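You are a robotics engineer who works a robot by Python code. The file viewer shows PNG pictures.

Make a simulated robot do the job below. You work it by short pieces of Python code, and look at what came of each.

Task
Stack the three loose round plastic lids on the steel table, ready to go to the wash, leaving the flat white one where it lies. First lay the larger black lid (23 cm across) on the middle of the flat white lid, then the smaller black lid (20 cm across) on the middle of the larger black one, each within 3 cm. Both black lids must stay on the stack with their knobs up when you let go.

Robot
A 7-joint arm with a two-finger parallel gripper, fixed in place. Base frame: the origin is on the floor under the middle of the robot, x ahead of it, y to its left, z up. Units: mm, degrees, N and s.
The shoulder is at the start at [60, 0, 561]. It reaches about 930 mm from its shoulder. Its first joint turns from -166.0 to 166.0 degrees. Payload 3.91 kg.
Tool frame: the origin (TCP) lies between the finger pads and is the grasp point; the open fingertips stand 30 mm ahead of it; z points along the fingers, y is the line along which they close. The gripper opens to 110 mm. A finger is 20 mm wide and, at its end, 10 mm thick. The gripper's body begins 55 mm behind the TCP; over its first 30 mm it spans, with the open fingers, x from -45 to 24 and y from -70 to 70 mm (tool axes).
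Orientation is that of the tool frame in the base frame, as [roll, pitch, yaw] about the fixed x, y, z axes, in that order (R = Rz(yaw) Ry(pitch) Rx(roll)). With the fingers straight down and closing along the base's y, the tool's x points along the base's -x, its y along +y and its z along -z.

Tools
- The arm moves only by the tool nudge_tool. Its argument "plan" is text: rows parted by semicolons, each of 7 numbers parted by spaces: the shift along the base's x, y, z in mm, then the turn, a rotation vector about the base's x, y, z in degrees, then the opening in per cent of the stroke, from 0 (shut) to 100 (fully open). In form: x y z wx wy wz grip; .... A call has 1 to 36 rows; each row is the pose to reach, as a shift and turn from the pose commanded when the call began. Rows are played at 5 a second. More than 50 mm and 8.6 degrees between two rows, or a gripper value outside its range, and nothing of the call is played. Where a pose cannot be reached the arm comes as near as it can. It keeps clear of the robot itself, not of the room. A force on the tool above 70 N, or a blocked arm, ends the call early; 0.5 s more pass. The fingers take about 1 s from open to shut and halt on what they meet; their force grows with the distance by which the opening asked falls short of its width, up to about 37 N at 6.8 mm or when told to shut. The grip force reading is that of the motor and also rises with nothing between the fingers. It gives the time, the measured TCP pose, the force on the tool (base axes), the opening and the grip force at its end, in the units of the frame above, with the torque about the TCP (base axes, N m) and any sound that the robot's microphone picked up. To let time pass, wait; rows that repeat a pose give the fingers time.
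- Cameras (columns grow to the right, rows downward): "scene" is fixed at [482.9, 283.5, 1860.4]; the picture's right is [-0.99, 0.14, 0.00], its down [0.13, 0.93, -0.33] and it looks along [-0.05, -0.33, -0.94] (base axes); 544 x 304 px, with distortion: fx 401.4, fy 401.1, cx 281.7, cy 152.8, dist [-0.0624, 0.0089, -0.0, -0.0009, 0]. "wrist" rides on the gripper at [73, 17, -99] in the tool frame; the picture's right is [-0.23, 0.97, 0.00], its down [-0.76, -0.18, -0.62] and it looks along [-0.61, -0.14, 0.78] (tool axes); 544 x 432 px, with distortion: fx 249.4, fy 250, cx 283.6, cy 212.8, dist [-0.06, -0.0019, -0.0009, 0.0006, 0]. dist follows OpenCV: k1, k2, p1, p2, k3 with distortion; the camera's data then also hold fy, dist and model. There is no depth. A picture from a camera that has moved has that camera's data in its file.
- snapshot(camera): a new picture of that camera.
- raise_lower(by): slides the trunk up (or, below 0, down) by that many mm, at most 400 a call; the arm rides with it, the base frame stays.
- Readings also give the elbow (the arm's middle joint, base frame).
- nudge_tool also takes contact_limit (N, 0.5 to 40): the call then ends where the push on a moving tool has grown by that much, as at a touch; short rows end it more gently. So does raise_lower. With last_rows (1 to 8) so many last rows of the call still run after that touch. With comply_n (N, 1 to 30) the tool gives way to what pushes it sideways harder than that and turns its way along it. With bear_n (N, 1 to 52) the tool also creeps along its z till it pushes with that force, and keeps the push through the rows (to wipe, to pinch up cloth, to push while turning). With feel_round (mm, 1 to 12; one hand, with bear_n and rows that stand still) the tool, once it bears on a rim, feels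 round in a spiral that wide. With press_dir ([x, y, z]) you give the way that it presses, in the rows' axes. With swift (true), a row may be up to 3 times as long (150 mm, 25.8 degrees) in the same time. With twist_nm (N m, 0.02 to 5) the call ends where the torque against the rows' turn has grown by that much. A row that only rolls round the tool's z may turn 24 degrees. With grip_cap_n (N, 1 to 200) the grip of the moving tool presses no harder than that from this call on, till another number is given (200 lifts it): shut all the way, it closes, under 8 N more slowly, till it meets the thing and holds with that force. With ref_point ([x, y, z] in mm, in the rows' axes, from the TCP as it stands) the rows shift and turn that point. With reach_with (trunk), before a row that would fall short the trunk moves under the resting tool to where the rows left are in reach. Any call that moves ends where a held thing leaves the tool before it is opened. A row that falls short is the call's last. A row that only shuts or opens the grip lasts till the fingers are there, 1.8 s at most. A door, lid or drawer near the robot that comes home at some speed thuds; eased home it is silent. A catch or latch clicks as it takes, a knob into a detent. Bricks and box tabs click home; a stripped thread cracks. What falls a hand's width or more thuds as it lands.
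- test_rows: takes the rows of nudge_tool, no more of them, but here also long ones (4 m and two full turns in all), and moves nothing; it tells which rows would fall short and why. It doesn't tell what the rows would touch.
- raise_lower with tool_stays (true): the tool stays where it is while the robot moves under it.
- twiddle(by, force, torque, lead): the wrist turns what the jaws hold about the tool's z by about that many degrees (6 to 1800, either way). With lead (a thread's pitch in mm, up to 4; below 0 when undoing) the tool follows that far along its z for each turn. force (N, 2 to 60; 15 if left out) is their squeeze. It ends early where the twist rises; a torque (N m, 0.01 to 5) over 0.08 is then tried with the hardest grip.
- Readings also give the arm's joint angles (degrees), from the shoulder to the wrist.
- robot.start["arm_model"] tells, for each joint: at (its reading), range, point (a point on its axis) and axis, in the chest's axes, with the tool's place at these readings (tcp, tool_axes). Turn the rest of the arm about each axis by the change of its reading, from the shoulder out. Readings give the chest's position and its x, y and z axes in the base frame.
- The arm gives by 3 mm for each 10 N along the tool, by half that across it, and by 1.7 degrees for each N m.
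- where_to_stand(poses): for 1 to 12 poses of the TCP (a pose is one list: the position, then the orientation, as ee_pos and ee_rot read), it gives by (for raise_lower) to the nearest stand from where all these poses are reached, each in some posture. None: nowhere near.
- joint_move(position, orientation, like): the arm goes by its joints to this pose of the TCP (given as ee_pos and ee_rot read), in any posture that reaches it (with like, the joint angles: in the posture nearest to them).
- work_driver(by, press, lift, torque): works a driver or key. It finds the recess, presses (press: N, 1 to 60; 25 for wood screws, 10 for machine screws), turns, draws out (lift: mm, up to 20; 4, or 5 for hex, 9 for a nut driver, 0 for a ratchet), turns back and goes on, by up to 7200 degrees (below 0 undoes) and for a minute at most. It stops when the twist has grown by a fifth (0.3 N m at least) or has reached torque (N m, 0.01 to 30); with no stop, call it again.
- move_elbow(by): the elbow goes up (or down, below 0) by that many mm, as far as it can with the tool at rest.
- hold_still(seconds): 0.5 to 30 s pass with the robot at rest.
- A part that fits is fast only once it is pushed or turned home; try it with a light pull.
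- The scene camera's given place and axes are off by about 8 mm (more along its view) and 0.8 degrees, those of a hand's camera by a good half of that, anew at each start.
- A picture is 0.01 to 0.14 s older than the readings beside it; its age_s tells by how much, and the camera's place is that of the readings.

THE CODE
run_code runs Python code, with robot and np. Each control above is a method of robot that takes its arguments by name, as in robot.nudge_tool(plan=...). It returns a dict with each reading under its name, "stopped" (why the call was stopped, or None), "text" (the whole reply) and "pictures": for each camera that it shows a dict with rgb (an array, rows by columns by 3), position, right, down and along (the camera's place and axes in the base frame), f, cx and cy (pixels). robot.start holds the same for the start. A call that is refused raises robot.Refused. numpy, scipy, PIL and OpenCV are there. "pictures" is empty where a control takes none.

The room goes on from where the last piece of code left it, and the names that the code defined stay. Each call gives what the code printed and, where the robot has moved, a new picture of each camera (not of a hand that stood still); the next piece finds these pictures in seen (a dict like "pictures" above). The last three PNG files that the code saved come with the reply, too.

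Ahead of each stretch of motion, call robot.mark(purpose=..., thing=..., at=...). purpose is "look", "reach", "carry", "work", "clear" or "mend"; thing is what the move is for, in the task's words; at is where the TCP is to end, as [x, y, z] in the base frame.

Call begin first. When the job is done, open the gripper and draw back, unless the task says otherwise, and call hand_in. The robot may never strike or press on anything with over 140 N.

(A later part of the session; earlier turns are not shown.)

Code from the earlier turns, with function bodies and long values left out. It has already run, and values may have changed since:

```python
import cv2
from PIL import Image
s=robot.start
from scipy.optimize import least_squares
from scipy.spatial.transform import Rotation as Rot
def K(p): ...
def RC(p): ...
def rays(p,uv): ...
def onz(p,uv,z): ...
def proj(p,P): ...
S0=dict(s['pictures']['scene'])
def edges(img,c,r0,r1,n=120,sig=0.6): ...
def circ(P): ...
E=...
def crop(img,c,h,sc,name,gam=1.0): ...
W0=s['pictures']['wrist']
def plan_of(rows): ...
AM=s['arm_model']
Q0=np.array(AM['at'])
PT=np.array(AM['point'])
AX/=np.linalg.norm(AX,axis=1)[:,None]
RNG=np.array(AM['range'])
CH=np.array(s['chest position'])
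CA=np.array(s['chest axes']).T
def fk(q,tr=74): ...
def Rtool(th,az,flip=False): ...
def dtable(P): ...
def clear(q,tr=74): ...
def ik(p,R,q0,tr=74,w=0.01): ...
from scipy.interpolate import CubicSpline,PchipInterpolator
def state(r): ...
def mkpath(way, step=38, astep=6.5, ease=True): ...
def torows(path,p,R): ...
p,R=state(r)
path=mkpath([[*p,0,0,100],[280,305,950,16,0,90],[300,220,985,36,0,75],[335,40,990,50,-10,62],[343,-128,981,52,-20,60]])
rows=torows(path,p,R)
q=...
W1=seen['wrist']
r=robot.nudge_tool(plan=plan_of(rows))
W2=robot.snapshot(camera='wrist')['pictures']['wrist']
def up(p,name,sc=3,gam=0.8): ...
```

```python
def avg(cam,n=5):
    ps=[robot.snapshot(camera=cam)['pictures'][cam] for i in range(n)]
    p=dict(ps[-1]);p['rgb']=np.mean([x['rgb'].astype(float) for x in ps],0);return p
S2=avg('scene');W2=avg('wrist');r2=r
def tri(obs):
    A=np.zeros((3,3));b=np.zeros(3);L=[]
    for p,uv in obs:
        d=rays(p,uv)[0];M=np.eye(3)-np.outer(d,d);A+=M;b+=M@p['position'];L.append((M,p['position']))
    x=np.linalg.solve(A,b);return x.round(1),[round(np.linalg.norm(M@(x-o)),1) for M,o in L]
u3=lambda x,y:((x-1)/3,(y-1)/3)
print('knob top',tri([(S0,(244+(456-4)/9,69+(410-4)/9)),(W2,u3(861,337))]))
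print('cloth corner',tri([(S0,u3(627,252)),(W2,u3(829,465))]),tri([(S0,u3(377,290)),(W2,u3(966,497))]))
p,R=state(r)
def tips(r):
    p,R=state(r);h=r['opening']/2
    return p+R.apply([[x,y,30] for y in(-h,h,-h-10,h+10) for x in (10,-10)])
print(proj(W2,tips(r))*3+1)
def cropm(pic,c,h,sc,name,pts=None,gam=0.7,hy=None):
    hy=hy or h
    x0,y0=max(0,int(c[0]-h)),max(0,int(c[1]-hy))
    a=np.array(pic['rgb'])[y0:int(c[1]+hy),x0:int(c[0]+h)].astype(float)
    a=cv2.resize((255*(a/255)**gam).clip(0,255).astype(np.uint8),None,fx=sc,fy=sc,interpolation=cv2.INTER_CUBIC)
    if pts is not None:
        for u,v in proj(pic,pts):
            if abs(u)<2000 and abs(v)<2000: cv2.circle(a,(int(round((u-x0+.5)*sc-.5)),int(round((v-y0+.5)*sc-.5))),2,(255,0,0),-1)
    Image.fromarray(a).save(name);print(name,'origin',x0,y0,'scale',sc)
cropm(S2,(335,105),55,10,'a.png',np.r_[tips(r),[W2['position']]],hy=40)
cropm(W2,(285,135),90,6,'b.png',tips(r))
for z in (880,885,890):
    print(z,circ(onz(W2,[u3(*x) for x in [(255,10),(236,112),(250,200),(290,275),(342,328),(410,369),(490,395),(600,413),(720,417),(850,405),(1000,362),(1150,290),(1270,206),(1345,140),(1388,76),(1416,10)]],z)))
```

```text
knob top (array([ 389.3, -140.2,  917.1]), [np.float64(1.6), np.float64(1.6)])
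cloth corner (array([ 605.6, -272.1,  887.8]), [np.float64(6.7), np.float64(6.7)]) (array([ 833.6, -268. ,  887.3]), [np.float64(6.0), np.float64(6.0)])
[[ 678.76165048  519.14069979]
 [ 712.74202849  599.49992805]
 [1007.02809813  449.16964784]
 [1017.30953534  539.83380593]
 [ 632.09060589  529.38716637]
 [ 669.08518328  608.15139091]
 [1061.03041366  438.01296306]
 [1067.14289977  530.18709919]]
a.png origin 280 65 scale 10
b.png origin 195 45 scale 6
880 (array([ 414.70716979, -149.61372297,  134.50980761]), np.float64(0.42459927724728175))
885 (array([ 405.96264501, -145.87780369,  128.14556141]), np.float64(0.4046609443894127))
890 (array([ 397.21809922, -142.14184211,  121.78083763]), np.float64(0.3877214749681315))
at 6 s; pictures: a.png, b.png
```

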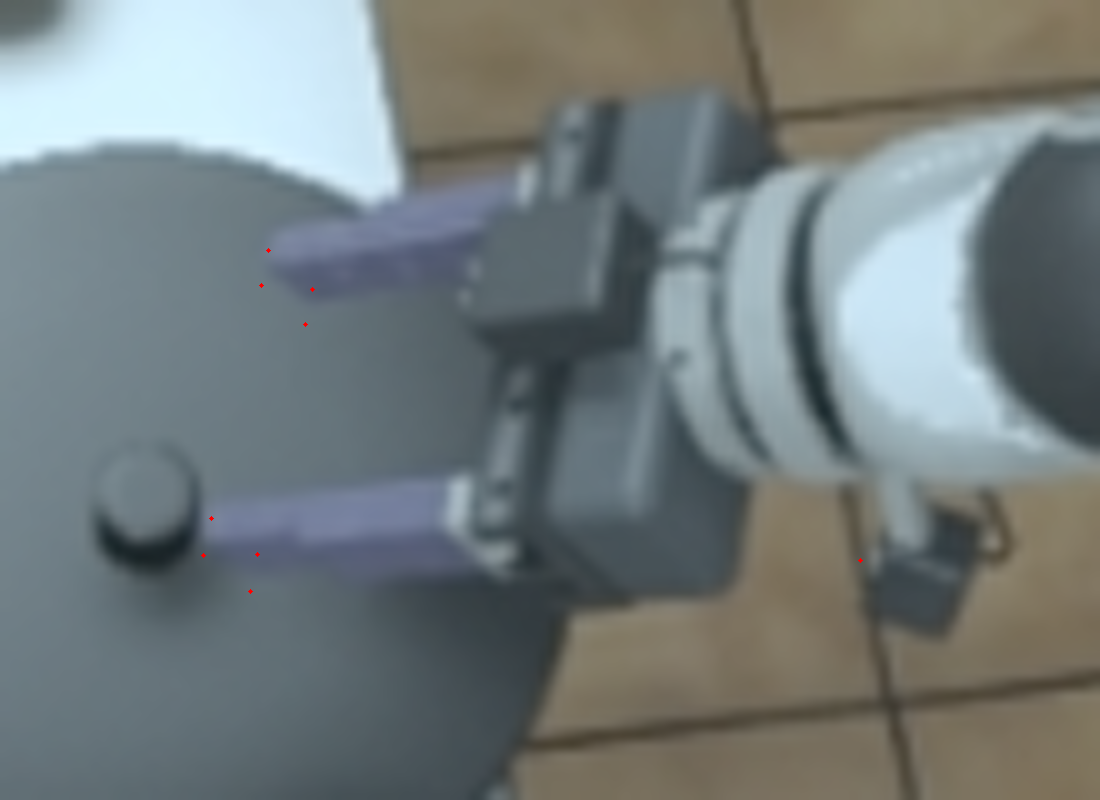

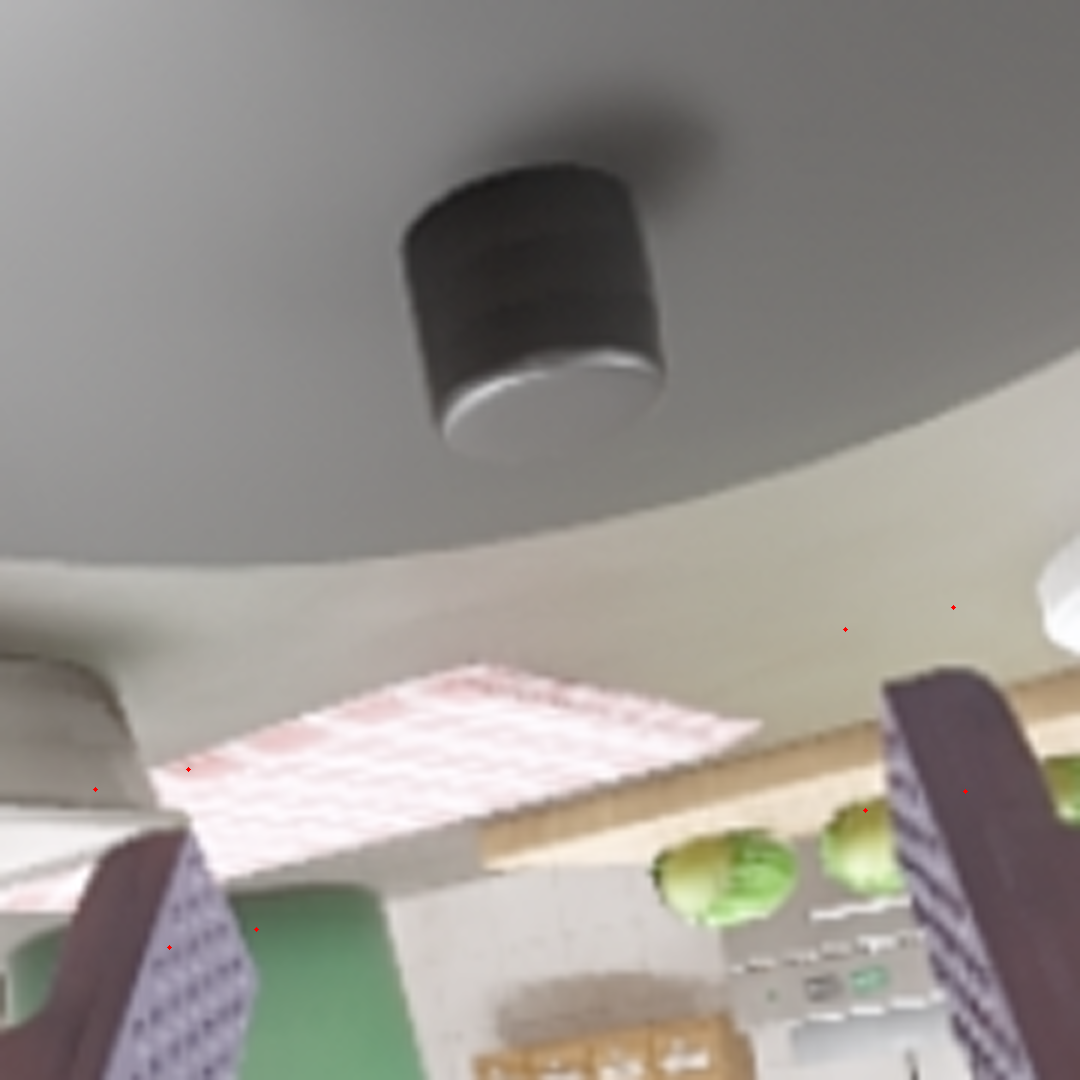

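```python
up(W1,'w1.png')
cropm(W1,(295,200),125,6,'a.png',tips(s)+[0.6,0.8,74.4],hy=70)
cropm(W2,(455,125),90,8,'b.png',None,hy=50,gam=1.6)
```

```text
a.png origin 170 130 scale 6
b.png origin 365 75 scale 8
at 6 s; pictures: w1.png, a.png, b.png
```

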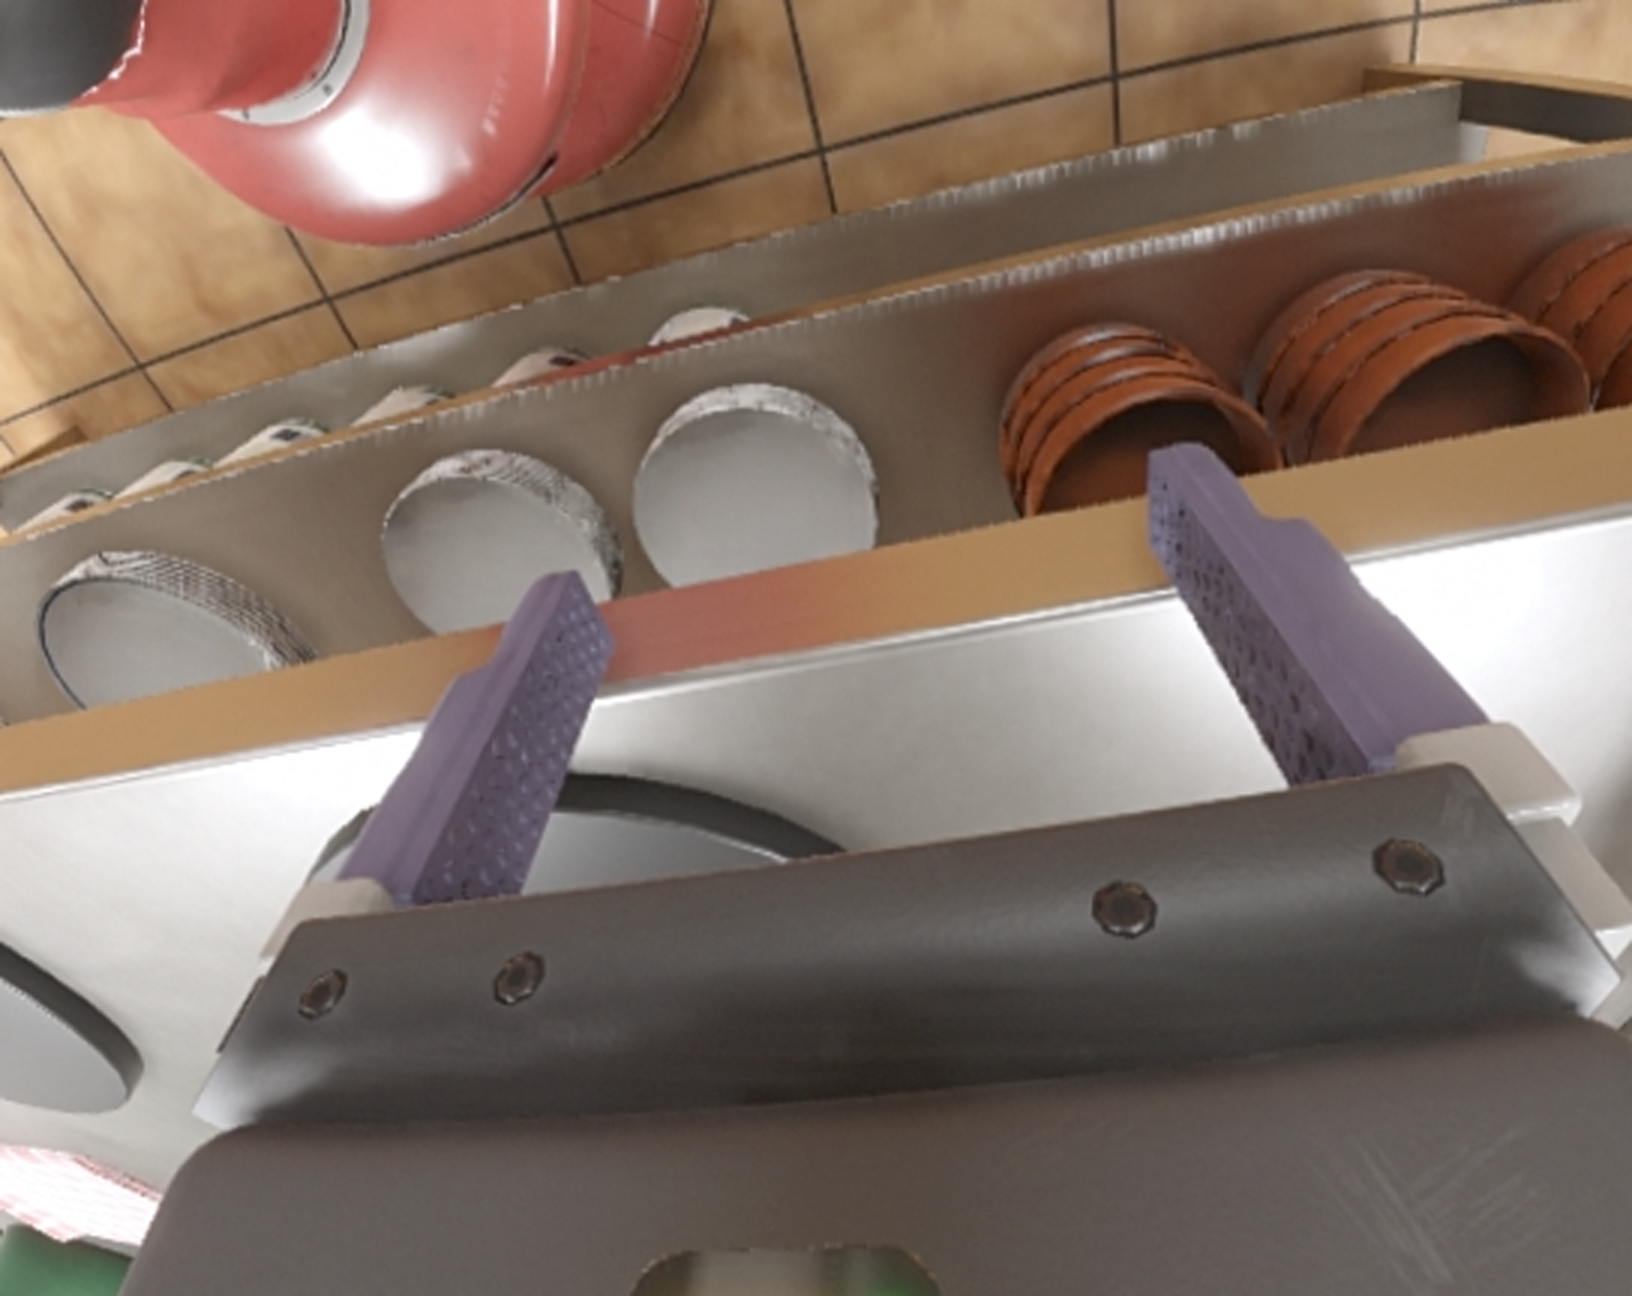

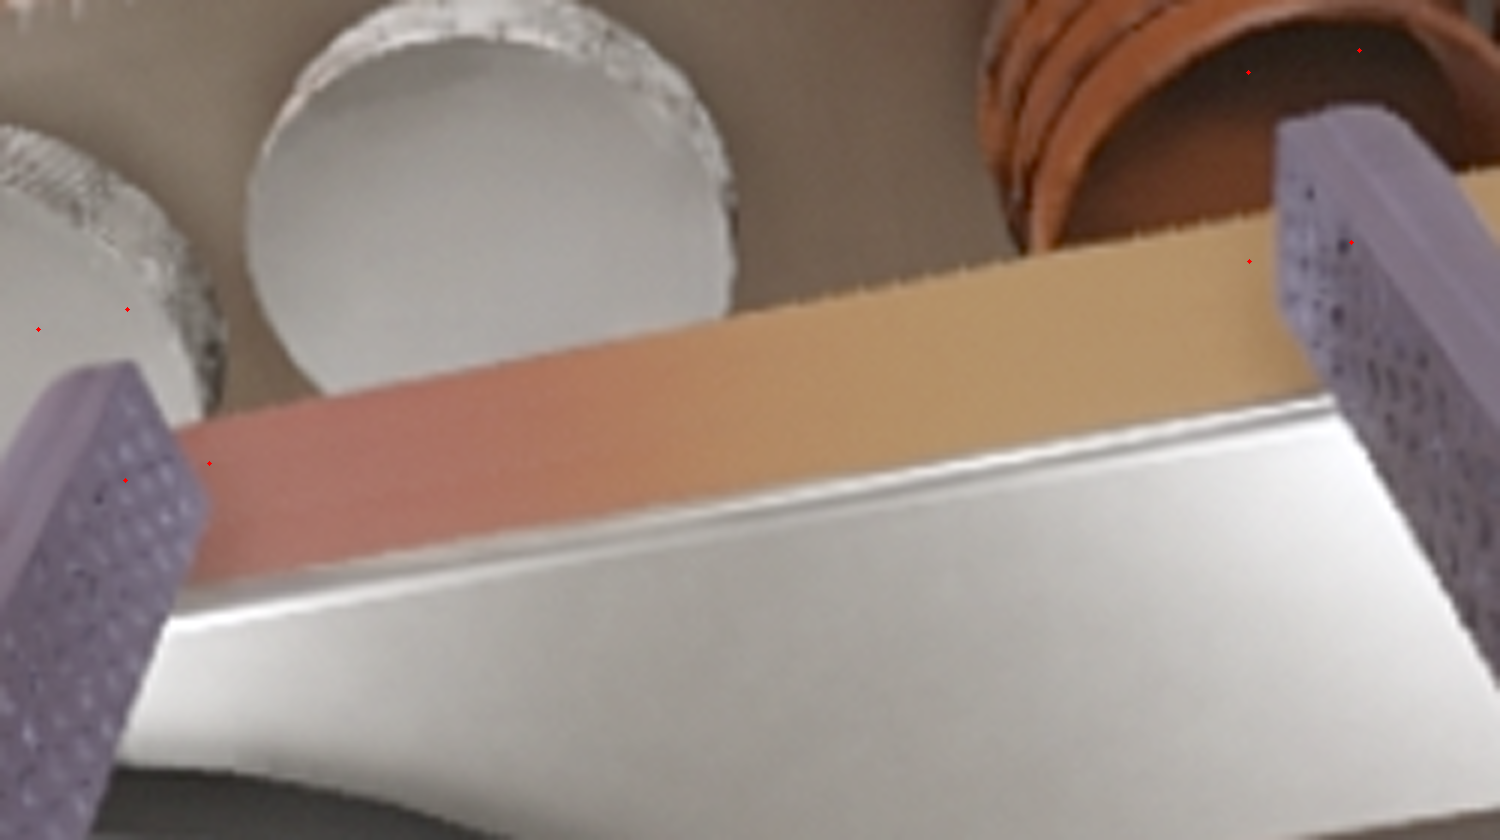

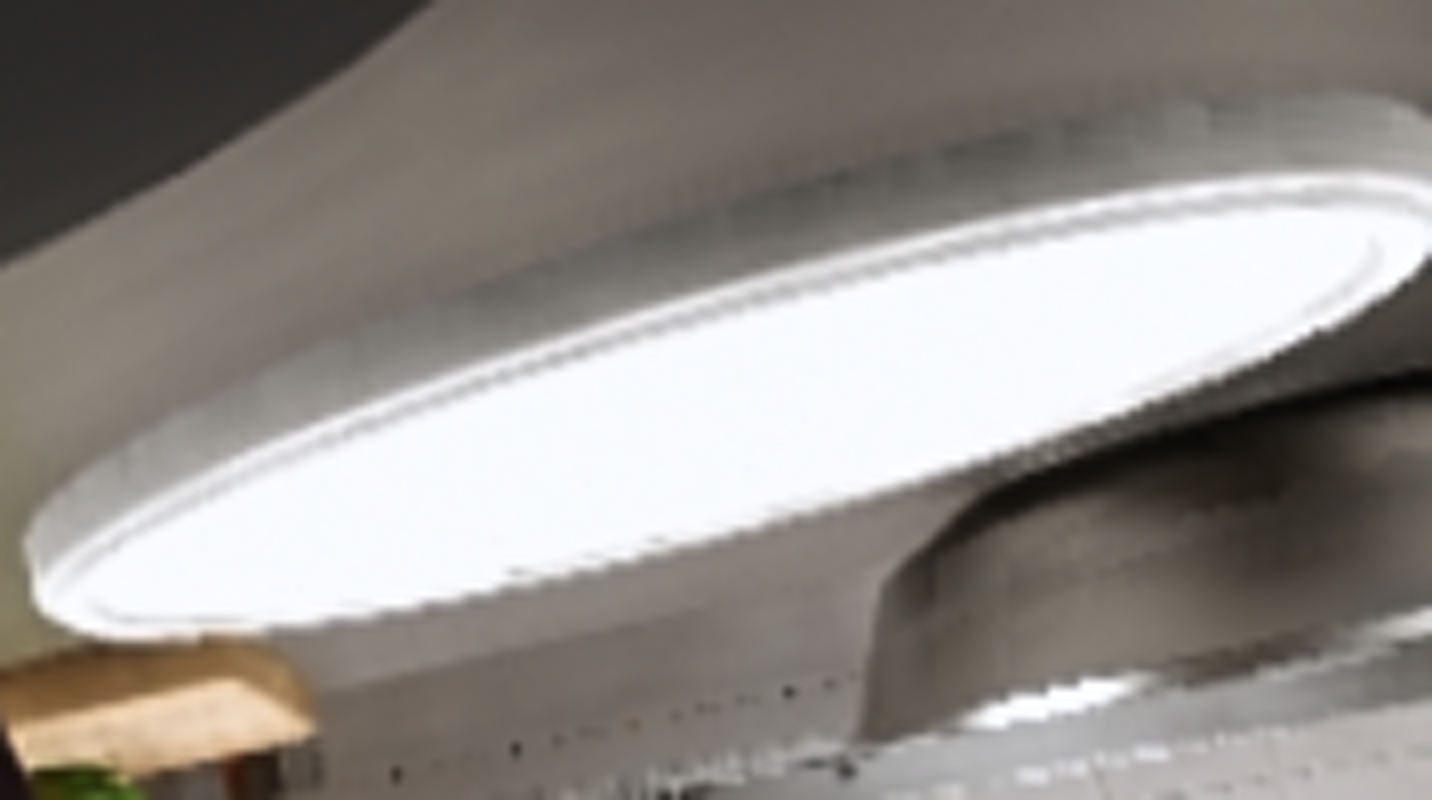

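```python
r1={'ee_pos':[282.0,320.9,905.1],'ee_rot':[-179.9,-0.1,180.0],'opening':110.2}
def cu(o,sc): return lambda x,y:(o[0]+(x+.5)/sc-.5,o[1]+(y+.5)/sc-.5)
def corr(p,d):
    q=dict(p);M=RC(p);q['position']=np.array(p['position'])+d[:3]@M
    M2=Rot.from_rotvec(d[3:6],degrees=True).as_matrix().T@M
    q['right'],q['down'],q['along']=M2;return q
ca=cu((170,130),6);cb=cu((195,45),6);cw=cu((365,75),8);cs=cu((280,65),10)
U=lambda f,L:np.array([f(*x) for x in L])
names='zt xe ke bx by br bz kz kb kr sx sy sr sz wx wy wr wz gap tz c1x c1y c2x c2y'.split()
x0=np.r_[np.zeros(12),[880,305,0,388,-143,115,889,918,897,13,421,208,100,889,748,-13,135,895,1,30,605,-272,833,-268]]
def cres(p,uv,c,rad,z):
    a=np.linspace(0,2*np.pi,721);P=np.c_[c[0]+rad*np.cos(a),c[1]+rad*np.sin(a),np.full(721,z)]
    D=P-p['position'];D/=np.linalg.norm(D,axis=1)[:,None];d=rays(p,uv)
    i=(d@D[:-1].T).argmax(1);n=np.cross(D[i],D[i+1]);n/=np.linalg.norm(n,axis=1)[:,None]
    return (n*d).sum(1)*p['f']
def lres(p,uv,A,B):
    n=np.cross(np.array(A)-p['position'],np.array(B)-p['position']);n/=np.linalg.norm(n);return rays(p,uv)@n*p['f']
extra=[]
def res(x,show=False):
    v=dict(zip(names,x[12:]));g=type('g',(),v);o={}
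    w0,w1,w2=[corr(p,x[:6]) for p in(W0,W1,W2)];sc=corr(S0,x[6:12])
    o['prior']=np.r_[x[:3]/4,x[3:6]/.45,x[6:9]/[7,7,12],x[9:12]/.7,(g.br-115)/2,(g.sr-100)/2,(g.gap-1)/2,(g.tz-30)/1,g.ke/.02]
    def ft(r,L):
        p,R=state(r);return p+R.apply([[a,b*(r['opening']+g.gap)/2,g.tz] for a,b in L])
    o['f1']=(proj(w1,ft(r1,[(10,-1),(-10,-1),(10,1),(-10,1)]))-U(ca,[(132,359),(212,503),(1276,121),(1277,312)])).ravel()
    o['f2']=(proj(w2,ft(r2,[(10,-1),(-10,-1),(10,1)]))-U(cb,[(188,826),(258,975),(883,685)])).ravel()
    o['fs']=(proj(sc,ft(r2,[(10,-1),(-10,-1),(-10,1)]))-U(cs,[(312,300),(268,267),(214,502)])).ravel()/.7
    A,B=(g.xe-300*g.ke,-300,g.zt),(g.xe+300*g.ke,300,g.zt)
    o['e0']=lres(w0,U(u3,[(5,1040),(110,1044),(210,1049)]),A,B)
    o['e1']=lres(w1,np.r_[U(ca,[(200,598),(700,510),(1300,405)]),U(u3,[(10,797),(300,745),(1600,512)])],A,B)
    o['e2']=lres(w2,U(u3,[(5,486),(240,211)]),A,B)
    o['es']=lres(sc,U(u3,[(918,5),(961,243),(998,450),(1020,575),(1043,700)]),A,B)
    eb=E['big'][:,:2]
    o['bs']=np.r_[cres(sc,eb[62:118:5],(g.bx,g.by),g.br,g.bz),cres(sc,eb[4:58:5],(g.bx,g.by),g.br,g.zt)]/.7
    o['ss']=cres(sc,E['small'][::6,:2],(g.sx,g.sy),g.sr,g.sz-3)/.7
    ew=E['white'][:,:2]
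    o['ws']=np.r_[cres(sc,ew[[40,45,50,55,60,65,70,75,78]],(g.wx,g.wy),g.wr,g.wz),cres(sc,ew[[112,116,0,5,10,15,20,25,30]],(g.wx,g.wy),g.wr,g.wz-2)]
    o['b2']=cres(w2,U(u3,[(255,10),(240,112),(252,200),(290,275),(342,328),(410,369),(490,395),(600,413),(720,417),(850,405),(1000,362),(1150,290),(1270,206),(1345,140),(1388,76),(1416,10)]),(g.bx,g.by),g.br-.5,g.bz)
    o['b1']=np.r_[cres(w1,U(u3,[(5,982),(70,1022),(122,1075),(100,1111),(20,1106)]),(g.bx,g.by),g.br-.5,g.bz),cres(w1,U(u3,[(5,945),(70,982),(125,1032)]),(g.bx,g.by),g.br,g.zt)]/1.5
    o['s1']=np.r_[cres(w1,U(u3,[(560,810),(650,818),(720,835),(780,856)]),(g.sx,g.sy),g.sr,g.sz),cres(w1,U(u3,[(575,772),(660,781),(760,808),(840,847)]),(g.sx,g.sy),g.sr,g.zt)/2]
    o['w2']=cres(w2,U(cw,[(34,595),(130,520),(350,412),(700,293),(1000,212),(1300,170),(1420,190),(1410,268),(1300,335),(1000,457),(700,541),(400,609),(130,639)]),(g.wx,g.wy),g.wr,g.wz)
    o['k']=np.r_[proj(sc,[g.bx,g.by,g.kz])[0]-cu((244,69),9)(456,410),proj(w2,[g.bx,g.by,g.kz])[0]-cb(553,408)]/.6
    o['kr']=np.r_[cres(w2,U(cb,[(439,428),(665,378)]),(g.bx,g.by),g.kr,g.kz-1),cres(w2,U(cb,[(404,240),(450,196),(510,170),(570,163),(620,178)]),(g.bx,g.by),g.kr,g.kb)]
    o['c']=np.r_[(proj(sc,[[g.c1x,g.c1y,g.zt+1],[g.c2x,g.c2y,g.zt+1]])-U(u3,[(627,252),(377,290)])).ravel(),(proj(w2,[[g.c1x,g.c1y,g.zt+1],[g.c2x,g.c2y,g.zt+1]])-U(cb,[(485,662),(768,722)])).ravel()]
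    for f in extra: o.update(f(x,g))
    if show:
        for k,a in o.items(): print(k,np.round(a,1))
    return np.concatenate(list(o.values()))
sol=least_squares(res,x0,loss='soft_l1',x_scale='jac');X=sol.x;res(X,True)
sd=np.sqrt(np.diag(np.linalg.inv(sol.jac.T@sol.jac)))
print(X[:12].round(2));print({n:(round(float(a),1),round(float(b),1)) for n,a,b in zip(names,X[12:],sd[12:])})
```

```text
prior [-0.3 -1.2  0.4  0.2 -0.3 -0.2 -0.1  0.1 -0.1 -0.4  0.1 -1.2 -0.1 -0.9
  0.3 -0.   0. ]
f1 [-0.7  0.  -0.2  1.4  0.6  0.4  0.1 -0.2]
f2 [ 0.6 -1.   0.3  0.6 -1.8 -0.9]
fs [-0.4  0.6 -0.4 -0.3 -0.3  0.1]
e0 [-1.1 -0.8  0.7]
e1 [-0.2 -0.2  0.1  0.6  0.3 -0.1]
e2 [ 0.  -0.2]
es [-0.4  0.1  0.4  0.6  0.4]
bs [ 0.3 -0.2  0.2  0.  -0.2 -0.2 -0.2 -0.4 -0.1  0.1 -0.2 -0.4  0.   3.4
 -0.6 -0.2 -0.3 -0.4 -0.5 -0.2 -0.2 -0.1  0.3]
ss [ 0.2  0.2  0.2  0.3  0.3 -1.2  0.3  0.1  0.1  0.2 -0.3 -0.1 -0.3 -0.1
  0.3  0.3 -0.3 -0.  -0.2 -0.2]
ws [-0.4 -0.2 -0.1  0.   0.1  0.2  0.4 -2.  -2.  -1.1 -0.6  0.   0.   0.1
 -0.2  0.3  0.2  0. ]
b2 [ 0.4 -0.7 -0.4  0.5  1.1  1.2  0.2 -0.5 -0.3  0.6 -0.3 -1.5 -1.6  0.3
  0.3  0.5]
b1 [-0.1  0.3 -0.1 -0.3  0.4 -0.6  0.1 -0.2]
s1 [-0.2  0.4  0.  -0.3 -0.3 -0.2 -0.2 -0.5]
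w2 [ 1.3  0.1  0.5  0.4  0.8  0.6 -0.4  0.2  0.6  1.2  0.9  1.   1. ]
k [ 0.6 -0.3 -0.2 -0.1]
kr [-0.1 -0.2  0.2 -0.5 -0.1  0.2  0.4]
c [-0.2  1.6  0.   0.7 -0.5  0.4 -0.3  0.9]
[-1.07 -4.87  1.57  0.11 -0.12 -0.11 -0.67  0.91 -1.03 -0.25  0.1  -0.81]
{'zt': (878.5, 1.1), 'xe': (300.9, 1.0), 'ke': (0.0, 0.0), 'bx': (388.5, 1.0), 'by': (-139.3, 0.6), 'br': (114.8, 0.5), 'bz': (890.4, 0.7), 'kz': (912.3, 0.7), 'kb': (891.1, 0.0), 'kr': (13.5, 0.6), 'sx': (418.2, 1.5), 'sy': (214.1, 1.4), 'sr': (98.1, 0.5), 'sz': (890.5, 1.4), 'wx': (743.1, 2.6), 'wy': (0.6, 1.9), 'wr': (132.6, 1.1), 'wz': (891.7, 1.5), 'gap': (1.5, 0.8), 'tz': (30.0, 0.7), 'c1x': (607.8, 3.1), 'c1y': (-270.0, 2.7), 'c2x': (836.9, 4.0), 'c2y': (-264.0, 3.2)}
at 6 s; pictures: none, as the robot has not moved
```

```python
TH=52
def tcp_for(k,az,z,back=13.5): return [k[0]-back*np.cos(np.radians(az)),k[1]-back*np.sin(np.radians(az)),z]
KB=(388.5,-139.3);KW=(743.1,0.6);KS=(418.2,214.1)
def sim(path,q,verbose=True):
    for w in path:
        q,e=ik(w[:3],Rtool(w[3],w[4]),q)
        if verbose: print(w.round(0),q.round(0),round(e,1),clear(q),fk(q)[2][3].round(0))
    return q
p,R=state(r);q=np.array(r['joint angles'])
gB=tcp_for(KB,-20,921)
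pa=mkpath([[*p,TH,-20,60],[*gB,TH,-20,50]]);q=sim(pa,q);print()
pb=mkpath([[*gB,TH,-20,0],[gB[0]+15,gB[1]+5,950,TH,-19,0],[560,-70,958,TH,-10,0],[*tcp_for(KW,0,950),TH,0,0],[*tcp_for(KW,0,932),TH,0,0]]);q=sim(pb,q);print()
pc=mkpath([pb[-1],[700,0,975,TH,0,50],[520,90,985,TH,15,50],[*tcp_for(KS,25,965,45),TH,25,50],[*tcp_for(KS,25,921),TH,25,50]]);q=sim(pc,q);print()
pd=mkpath([pc[-1],[420,200,960,TH,24,0],[560,110,985,TH,12,0],[*tcp_for(KW,0,982),TH,0,0]]);q=sim(pd,q)
```

```text
[ 347. -130.  972.   52.  -20.   58.] [-54. -46. -24. 107. -56.  78.  44.] 0.0 [243. 379. 243.] [ -73. -206.  920.]
[ 358. -132.  952.   52.  -20.   55.] [-54. -46. -26. 111. -57.  74.  46.] 0.0 [243. 378. 220.] [ -73. -209.  918.]
[ 370. -134.  931.   52.  -20.   52.] [-54. -46. -28. 114. -59.  71.  47.] 0.0 [243. 376. 197.] [ -71. -211.  917.]
[ 376. -135.  921.   52.  -20.   50.] [-54. -46. -29. 115. -59.  70.  48.] 0.0 [243. 375. 185.] [ -70. -212.  917.]

[ 380. -133.  934.   52.  -20.    0.] [-55. -45. -30. 112. -59.  71.  47.] 0.0 [243. 368. 195.] [ -63. -209.  922.]
[ 396. -128.  951.   52.  -19.    0.] [-58. -43. -31. 108. -58.  71.  45.] 0.0 [243. 353. 206.] [ -46. -203.  933.]
[ 432. -116.  955.   52.  -17.    0.] [-62. -38. -36. 105. -57.  68.  44.] 0.0 [243. 329. 199.] [ -19. -194.  947.]
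[ 467. -104.  956.   52.  -15.    0.] [-67. -34. -42. 101. -56.  64.  43.] 0.0 [243. 305. 192.] [   9. -182.  960.]
[502. -91. 957.  52. -13.   0.] [-72. -31. -48.  97. -55.  61.  41.] 0.0 [243. 281. 187.] [  37. -169.  970.]
[537. -79. 958.  52. -11.   0.] [-80. -27. -57.  93. -53.  59.  38.] 0.0 [243. 257. 182.] [  66. -154.  978.]
[572. -65. 958.  52.  -9.   0.] [-91. -25. -67.  88. -52.  57.  36.] 0.0 [241. 228. 176.] [  98. -143.  981.]
[607. -51. 958.  52.  -7.   0.] [-104.  -26.  -78.   82.  -53.   57.   35.] 0.0 [212. 194. 165.] [ 135. -139.  976.]
[642. -37. 957.  52.  -5.   0.] [-117.  -28.  -86.   76.  -56.   59.   33.] 0.0 [177. 154. 148.] [ 175. -138.  966.]
[676. -22. 956.  52.  -3.   0.] [-129.  -32.  -92.   68.  -59.   61.   31.] 0.0 [136. 113. 124.] [ 215. -132.  951.]
[710.  -8. 954.  52.  -1.   0.] [-139.  -36.  -97.   60.  -62.   63.   28.] 0.0 [93. 72. 93.] [ 255. -119.  934.]
[730.   1. 946.  52.   0.   0.] [-143.  -39.  -98.   57.  -64.   63.   27.] 0.0 [71. 52. 75.] [ 274. -112.  923.]
[730.   1. 932.  52.   0.   0.] [-142.  -39.  -98.   60.  -64.   61.   29.] 0.0 [75. 54. 77.] [ 270. -118.  924.]

[724.   0. 944.  52.   0.  15.] [-142.  -38.  -98.   59.  -63.   63.   28.] 0.0 [79. 59. 81.] [ 268. -116.  927.]
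[711.   0. 967.  52.   0.  42.] [-142.  -37.  -96.   57.  -62.   65.   26.] 0.0 [86. 67. 90.] [ 261. -111.  933.]
[677.   4. 978.  52.   1.  50.] [-134.  -33.  -91.   63.  -59.   65.   27.] 0.0 [120. 100. 118.] [ 230. -121.  948.]
[642.  18. 981.  52.   3.  50.] [-125.  -31.  -84.   70.  -56.   63.   28.] 0.0 [151. 131. 141.] [ 199. -131.  959.]
[609.  35. 983.  52.   6.  50.] [-117.  -30.  -75.   76.  -54.   63.   29.] 0.0 [172. 154. 156.] [ 174. -140.  965.]
[577.  55. 984.  52.  10.  50.] [-111.  -30.  -66.   81.  -54.   63.   30.] 0.0 [187. 170. 165.] [ 156. -150.  966.]
[545.  75. 985.  52.  13.  50.] [-107.  -31.  -59.   86.  -53.   64.   31.] 0.0 [197. 182. 173.] [ 142. -160.  965.]
[513.  94. 985.  52.  16.  50.] [-103.  -32.  -52.   90.  -53.   65.   33.] 0.0 [205. 192. 180.] [ 131. -168.  964.]
[481. 114. 984.  52.  18.  50.] [-101.  -33.  -45.   94.  -53.   66.   36.] 0.0 [211. 200. 188.] [ 121. -174.  963.]
[449. 134. 982.  52.  20.  50.] [-99. -34. -40.  97. -53.  67.  38.] 0.0 [215. 206. 195.] [ 114. -178.  962.]
[418. 155. 979.  52.  22.  50.] [-99. -34. -35. 100. -53.  68.  41.] 0.0 [217. 210. 203.] [ 109. -180.  961.]
[389. 178. 973.  52.  24.  50.] [-98. -34. -31. 102. -53.  68.  44.] 0.0 [218. 214. 210.] [ 106. -178.  963.]
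[383. 201. 953.  52.  25.  50.] [-99. -33. -31. 106. -53.  65.  48.] 0.0 [218. 216. 204.] [ 106. -169.  968.]
[398. 206. 932.  52.  25.  50.] [-99. -32. -34. 108. -54.  61.  49.] 0.0 [218. 215. 184.] [ 108. -166.  969.]
[406. 208. 921.  52.  25.  50.] [-99. -32. -36. 109. -55.  59.  49.] 0.0 [218. 214. 173.] [ 109. -164.  970.]

[409. 207. 934.  52.  25.  32.] [-100.  -31.  -36.  107.  -54.   60.   47.] 0.0 [217. 213. 183.] [ 110. -161.  971.]
[418. 201. 958.  52.  24.   1.] [-101.  -30.  -37.  102.  -52.   63.   44.] 0.0 [215. 212. 197.] [ 113. -155.  974.]
[447. 183. 971.  52.  22.   0.] [-102.  -29.  -42.   97.  -52.   63.   41.] 0.0 [213. 208. 197.] [ 118. -149.  976.]
[478. 163. 978.  52.  19.   0.] [-104.  -28.  -47.   93.  -51.   63.   38.] 0.0 [211. 204. 193.] [ 123. -142.  977.]
[509. 143. 982.  52.  16.   0.] [-106.  -27.  -54.   89.  -51.   62.   36.] 0.0 [206. 198. 189.] [ 131. -135.  979.]
[540. 123. 985.  52.  14.   0.] [-110.  -26.  -61.   85.  -51.   62.   34.] 0.0 [199. 189. 182.] [ 142. -128.  979.]
[571. 103. 985.  52.  11.   0.] [-115.  -26.  -69.   81.  -52.   62.   32.] 0.0 [187. 174. 173.] [ 158. -123.  976.]
[603.  83. 985.  52.   9.   0.] [-122.  -28.  -77.   76.  -53.   62.   31.] 0.0 [169. 154. 160.] [ 179. -120.  971.]
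[634.  62. 985.  52.   6.   0.] [-129.  -30.  -84.   71.  -56.   64.   30.] 0.0 [146. 129. 142.] [ 204. -117.  962.]
[665.  42. 984.  52.   4.   0.] [-136.  -33.  -89.   64.  -59.   66.   28.] 0.0 [119. 102. 121.] [ 230. -113.  951.]
[696.  22. 983.  52.   2.   0.] [-142.  -36.  -94.   56.  -62.   68.   25.] 0.0 [89. 73. 94.] [ 258. -104.  937.]
[718.   8. 983.  52.   1.   0.] [-147.  -38.  -97.   49.  -64.   69.   23.] 0.0 [66. 52. 74.] [279. -95. 926.]
[730.   1. 982.  52.  -0.   0.] [-150.  -40.  -98.   45.  -65.   70.   21.] 0.0 [54. 41. 64.] [290. -88. 919.]
at 6 s; pictures: none, as the robot has not moved
```

```python
def selfmotion(q,p,R,zt):
    z=fk(q)[2][3][2]
    for zz in np.linspace(z,zt,20):
        q0=q.copy()
        def f(q):
            a,B,pts,_=fk(q)
            return np.r_[a-p,300*(Rot.from_matrix(B)*R.inv()).as_rotvec(),.3*(pts[3][2]-zz),.01*(q-q0)]
        q=least_squares(f,q0).x
    return q
TH=55
for zt in (960,972,978,985):
    q=selfmotion(np.array(r['joint angles']),p,R,zt);print(zt,q.round(0),fk(q)[2][3].round(0))
    for pp in (pa,pb,pc,pd):
        pp=pp.copy();pp[:,3]=TH;q=sim(pp,q,False);print('   ',q.round(0),clear(q),fk(q)[2][3].round(0))
```

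```text
960 [-10. -36. -15. 106. -23.  59.  17.] [-124.  -42.  960.]
    [ -8. -35. -16. 117. -26.  43.  21.] [243. 430. 180.] [-119.  -37.  964.]
    [-12.  20. -18.  64.  12.  42.  -7.] [145. 123. 139.] [223.  23. 973.]
    [-22. -23.   9. 112.  -3.  36.   8.] [243. 366. 166.] [-45. -35. 994.]
    [-5. 23. -8. 50.  6. 52. -2.] [128. 104. 136.] [241.  10. 964.]
972 [ 29. -33.  -1. 106.   9.  56. -11.] [-90.  82. 970.]
    [ 28. -32.   1. 117.  10.  40. -11.] [243. 399. 180.] [-86.  79. 973.]
    [ 14.  21.  22.  64. -14.  42.   8.] [144. 122. 139.] [224. -26. 973.]
    [ 10. -27.  27. 112.  25.  39. -16.] [243. 392. 166.] [-76.  41. 983.]
    [ 14.  24.  25.  50. -17.  52.   8.] [124. 101. 133.] [244. -28. 962.]
978 [ 30. -33.  -0. 106.  10.  56. -12.] [-87.  86. 970.]
    [ 29. -32.   2. 117.  11.  40. -12.] [243. 398. 180.] [-84.  83. 973.]
    [ 15.  21.  23.  64. -15.  42.   9.] [144. 122. 139.] [224. -28. 972.]
    [ 11. -27.  27. 112.  26.  39. -17.] [243. 393. 166.] [-76.  44. 983.]
    [ 14.  24.  26.  50. -18.  53.   8.] [124. 101. 133.] [244. -29. 962.]
985 [ 30. -33.  -0. 106.  10.  56. -12.] [-87.  86. 971.]
    [ 29. -32.   2. 117.  11.  40. -12.] [243. 398. 180.] [-84.  83. 973.]
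    [ 15.  21.  23.  64. -15.  42.   9.] [144. 122. 139.] [224. -28. 972.]
    [ 11. -27.  27. 112.  26.  39. -17.] [243. 393. 166.] [-76.  44. 983.]
    [ 14.  24.  26.  50. -18.  53.   8.] [124. 101. 133.] [244. -29. 962.]
at 6 s; pictures: none, as the robot has not moved
```

```python
gB=tcp_for(KB,-20,920,14.8)
robot.mark(purpose='reach',thing='larger black lid',at=gB)
r=robot.move_elbow(by=35);print(r['text'])
p,R=state(r);q=np.array(r['joint angles'])
pa=mkpath([[*p,52,-20,59],[gB[0]-8,gB[1]+2,940,TH,-20,50],[*gB,TH,-20,45]],step=25)
pb=mkpath([[*gB,TH,-20,0],[gB[0]+12,gB[1]+4,950,TH,-19,0],[560,-70,960,TH,-10,0],[*tcp_for(KW,0,952,14.8),TH,0,0]])
q=sim(pa,q);q=sim(pb,q)
print(robot.test_rows(plan=plan_of(torows(np.r_[pa,pb],p,R)))['text'])
```

```text
time_s: 7.4
ee_pos: [339.0, -127.7, 982.6]
ee_rot: [179.8, 52.1, 159.9]
ft_force: [0.3, -0.1, -0.5]
ft_torque: [-0.02, 0.01, -0.01]
opening: 64.8
gripper_force: 0.0
joint angles: [-23.0, -37.9, -18.0, 105.5, -33.1, 62.9, 25.8]
elbow: [-121.2, -90.7, 950.9]
trunk travel left (down, up): [-190.0, 0.0]
chest position: [-0.6, 1.3, 634.3]
chest axes: [[1.0, 0.0, 0.0007], [0.0, 1.0, -0.0006], [-0.0007, 0.0006, 1.0]]
[ 344. -128.  976.   53.  -20.   58.] [-23. -38. -18. 107. -34.  61.  26.] 0.0 [243. 432. 247.] [-123.  -89.  951.]
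[ 354. -130.  963.   54.  -20.   55.] [-22. -38. -19. 110. -35.  57.  28.] 0.0 [243. 432. 229.] [-124.  -88.  951.]
[ 365. -132.  943.   55.  -20.   51.] [-22. -38. -20. 114. -37.  52.  29.] 0.0 [243. 432. 204.] [-123.  -86.  952.]
[ 372. -133.  928.   55.  -20.   47.] [-21. -38. -20. 116. -37.  49.  30.] 0.0 [243. 430. 188.] [-121.  -85.  953.]
[ 375. -134.  920.   55.  -20.   45.] [-21. -37. -21. 118. -38.  48.  31.] 0.0 [243. 430. 180.] [-121.  -84.  954.]
[ 378. -133.  933.   55.  -20.    0.] [-22. -37. -21. 115. -37.  49.  30.] 0.0 [243. 425. 189.] [-115.  -85.  957.]
[ 391. -129.  951.   55.  -19.    0.] [-24. -34. -22. 111. -36.  51.  28.] 0.0 [243. 411. 202.] [-99. -86. 964.]
[ 425. -117.  956.   55.  -17.    0.] [-27. -29. -24. 107. -34.  49.  27.] 0.0 [243. 386. 197.] [-70. -82. 978.]
[ 459. -106.  958.   55.  -15.    0.] [-29. -25. -26. 104. -32.  47.  26.] 0.0 [243. 360. 194.] [-40. -75. 990.]
[493. -94. 959.  55. -13.   0.] [-32. -19. -30. 100. -29.  44.  23.] 0.0 [243. 334. 192.] [ -9. -66. 999.]
[527. -82. 960.  55. -12.   0.] [-35. -14. -34.  96. -24.  43.  20.] 0.0 [243. 307. 191.] [  22.  -52. 1006.]
[561. -70. 960.  55. -10.   0.] [-37.  -8. -38.  92. -17.  41.  14.] 0.0 [243. 280. 189.] [  54.  -33. 1010.]
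[594. -57. 960.  55.  -8.   0.] [-36.  -2. -40.  87.  -7.  40.   7.] 0.0 [243. 252. 186.] [  88.  -10. 1010.]
[628. -43. 959.  55.  -6.   0.] [-33.   4. -40.  81.   3.  40.  -1.] 0.0 [226. 220. 180.] [ 122.   11. 1006.]
[661. -29. 957.  55.  -4.   0.] [-28.  10. -38.  75.  11.  42.  -6.] 0.0 [200. 187. 171.] [157.  26. 998.]
[694. -15. 955.  55.  -2.   0.] [-24.  16. -35.  68.  17.  44.  -9.] 0.0 [172. 153. 158.] [192.  35. 985.]
[716.  -5. 953.  55.  -1.   0.] [-21.  20. -33.  63.  20.  45. -11.] 0.0 [149. 128. 145.] [217.  39. 975.]
[728.   1. 952.  55.   0.   0.] [-20.  23. -32.  60.  21.  46. -11.] 0.0 [137. 114. 137.] [230.  40. 968.]
every row is in reach
at 7 s; pictures: scene, wrist
```

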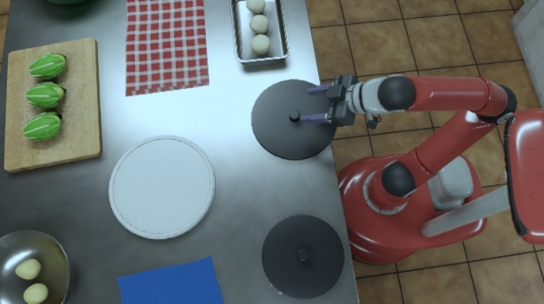

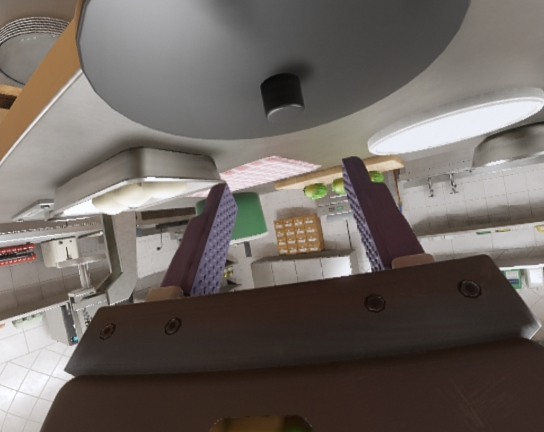

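```python
r=robot.nudge_tool(plan=plan_of(torows(pa,p,R)));print(r['text'])
W3=avg('wrist');S3=avg('scene');r3=r
def ring(c,rad,z,n=24):
    a=np.linspace(0,2*np.pi,n,endpoint=False);return np.c_[c[0]+rad*np.cos(a),c[1]+rad*np.sin(a),np.full(n,z)]
cropm(corr(W3,X[:6]),(280,190),90,6,'b.png',np.r_[tips(r)[:4],ring(KB,13.5,912.3),ring(KB,13.5,891),ring(KB,115,890.5,90)],hy=70)
cropm(corr(S3,X[6:12]),(320,115),55,10,'a.png',np.r_[tips(r)[:4],ring(KB,13.5,912.3)],hy=40)
print(tips(r)[:4].round(1))
```

```text
time_s: 9.6
ee_pos: [375.5, -134.0, 917.9]
ee_rot: [179.8, 55.2, 159.8]
ft_force: [1.5, 0.5, 0.4]
ft_torque: [-0.02, 0.04, -0.04]
opening: 49.2
gripper_force: 0.1
joint angles: [-20.4, -37.0, -20.6, 117.8, -37.3, 46.9, 30.7]
elbow: [-120.2, -81.7, 957.3]
joints allow a turn about the tool's z of: [160.0, -230.0]
trunk travel left (down, up): [-190.0, 0.0]
chest position: [-0.5, 1.1, 634.3]
chest axes: [[1.0, 0.0, 0.0006], [0.0, 1.0, -0.0003], [-0.0006, 0.0003, 1.0]]
b.png origin 190 120 scale 6
a.png origin 265 75 scale 10
[[ 384.9 -163.5  892.5]
 [ 395.6 -167.5  908.9]
 [ 401.7 -117.3  892.6]
 [ 412.4 -121.3  909. ]]
at 10 s; pictures: scene, wrist, b.png, a.png
```

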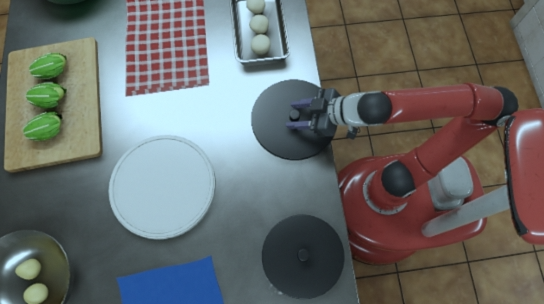

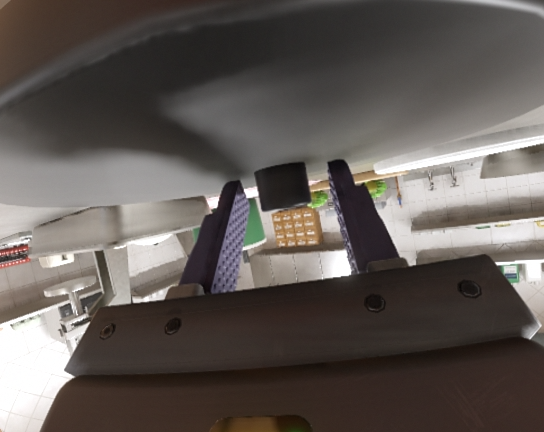

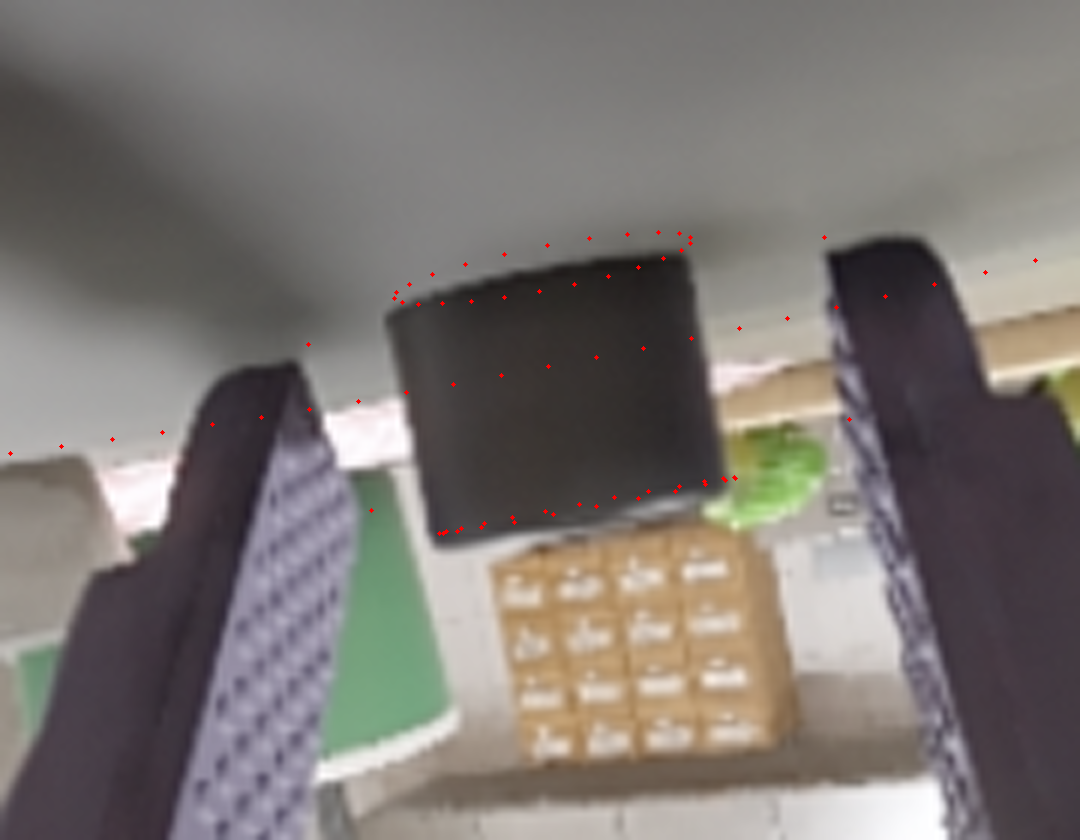

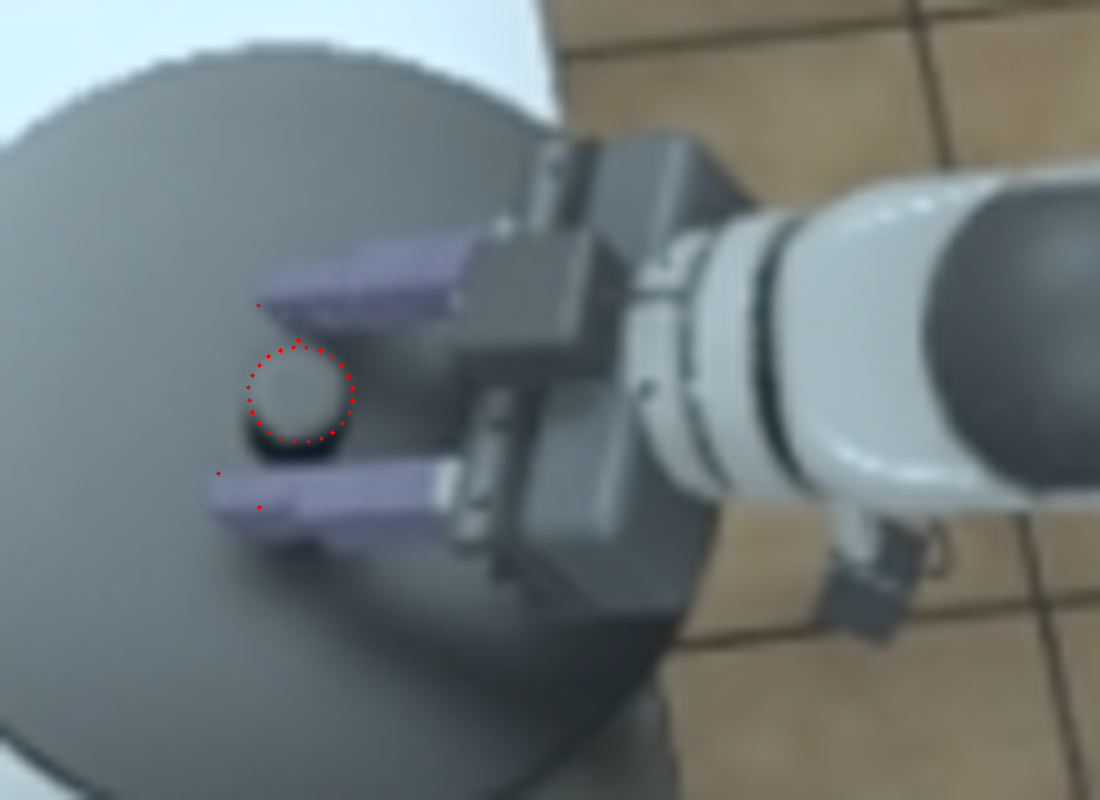

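```python
r=robot.nudge_tool(plan='0 0 0 0 0 0 0');print(r['text']);rgB=r
```

```text
time_s: 10.4
ee_pos: [376.9, -134.9, 917.7]
ee_rot: [180.0, 54.9, 160.1]
ft_force: [-0.1, 0.8, -1.0]
mean force: [-0.53, -0.31, 0.1]
ft_torque: [-0.01, -0.04, 0.0]
opening: 26.3
gripper_force: 37.1
joint angles: [-20.5, -36.9, -20.8, 117.5, -37.0, 47.3, 30.3]
elbow: [-119.9, -81.7, 954.9]
joints allow a turn about the tool's z of: [160.0, -230.0]
trunk travel left (down, up): [-190.0, 0.0]
chest position: [-0.5, 1.1, 634.3]
chest axes: [[1.0, 0.0, 0.0006], [0.0, 1.0, -0.0003], [-0.0006, 0.0003, 1.0]]
at 10 s; pictures: scene, wrist
```

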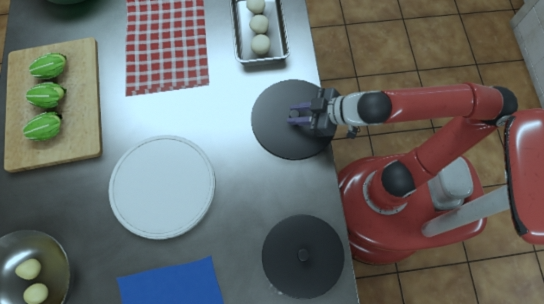

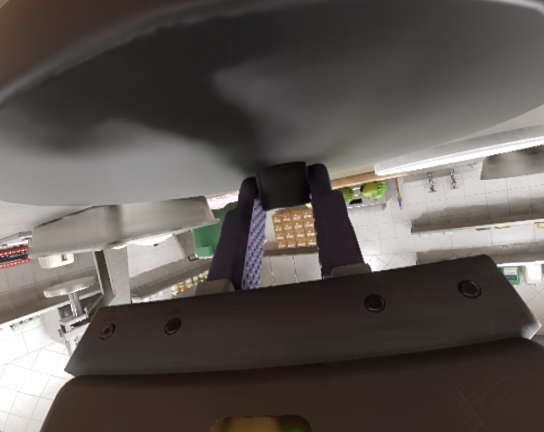

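```python
p,R=state(r)
pb=mkpath([[*p,TH,-20,0],[p[0]+10,p[1]+4,948,TH,-19,0],[560,-62,963,TH,-10,0],[*tcp_for(KW,0,958,40),TH,-1,0],[*tcp_for(KW,0,944,13),TH,0,0]])
robot.mark(purpose='carry',thing='larger black lid',at=tcp_for(KW,0,930,13))
r=robot.nudge_tool(plan=plan_of(torows(pb,p,R)));print(r['text'])
S4=avg('scene');r4=r
cropm(corr(S4,X[6:12]),(175,187),75,7,'a.png',np.r_[tips(r)[:4],ring(KW,132.6,891.7,48),ring(KW,115,890.5+r['ee_pos'][2]-917.7,48)],hy=62)
```

```text
time_s: 14.1
ee_pos: [732.1, -1.4, 946.0]
ee_rot: [-179.4, 55.2, -179.8]
ft_force: [0.2, -0.7, -0.3]
ft_torque: [0.0, 0.01, 0.01]
opening: 26.3
gripper_force: 37.0
joint angles: [-21.6, 22.8, -35.3, 60.9, 23.4, 45.4, -12.6]
elbow: [228.3, 43.6, 967.2]
joints allow a turn about the tool's z of: [200.0, -170.0]
trunk travel left (down, up): [-190.0, 0.0]
chest position: [1.7, 0.4, 635.0]
chest axes: [[1.0, 0.0, -0.0026], [0.0, 1.0, -0.0013], [0.0026, 0.0013, 1.0]]
a.png origin 100 125 scale 7
at 14 s; pictures: scene, wrist, a.png
```

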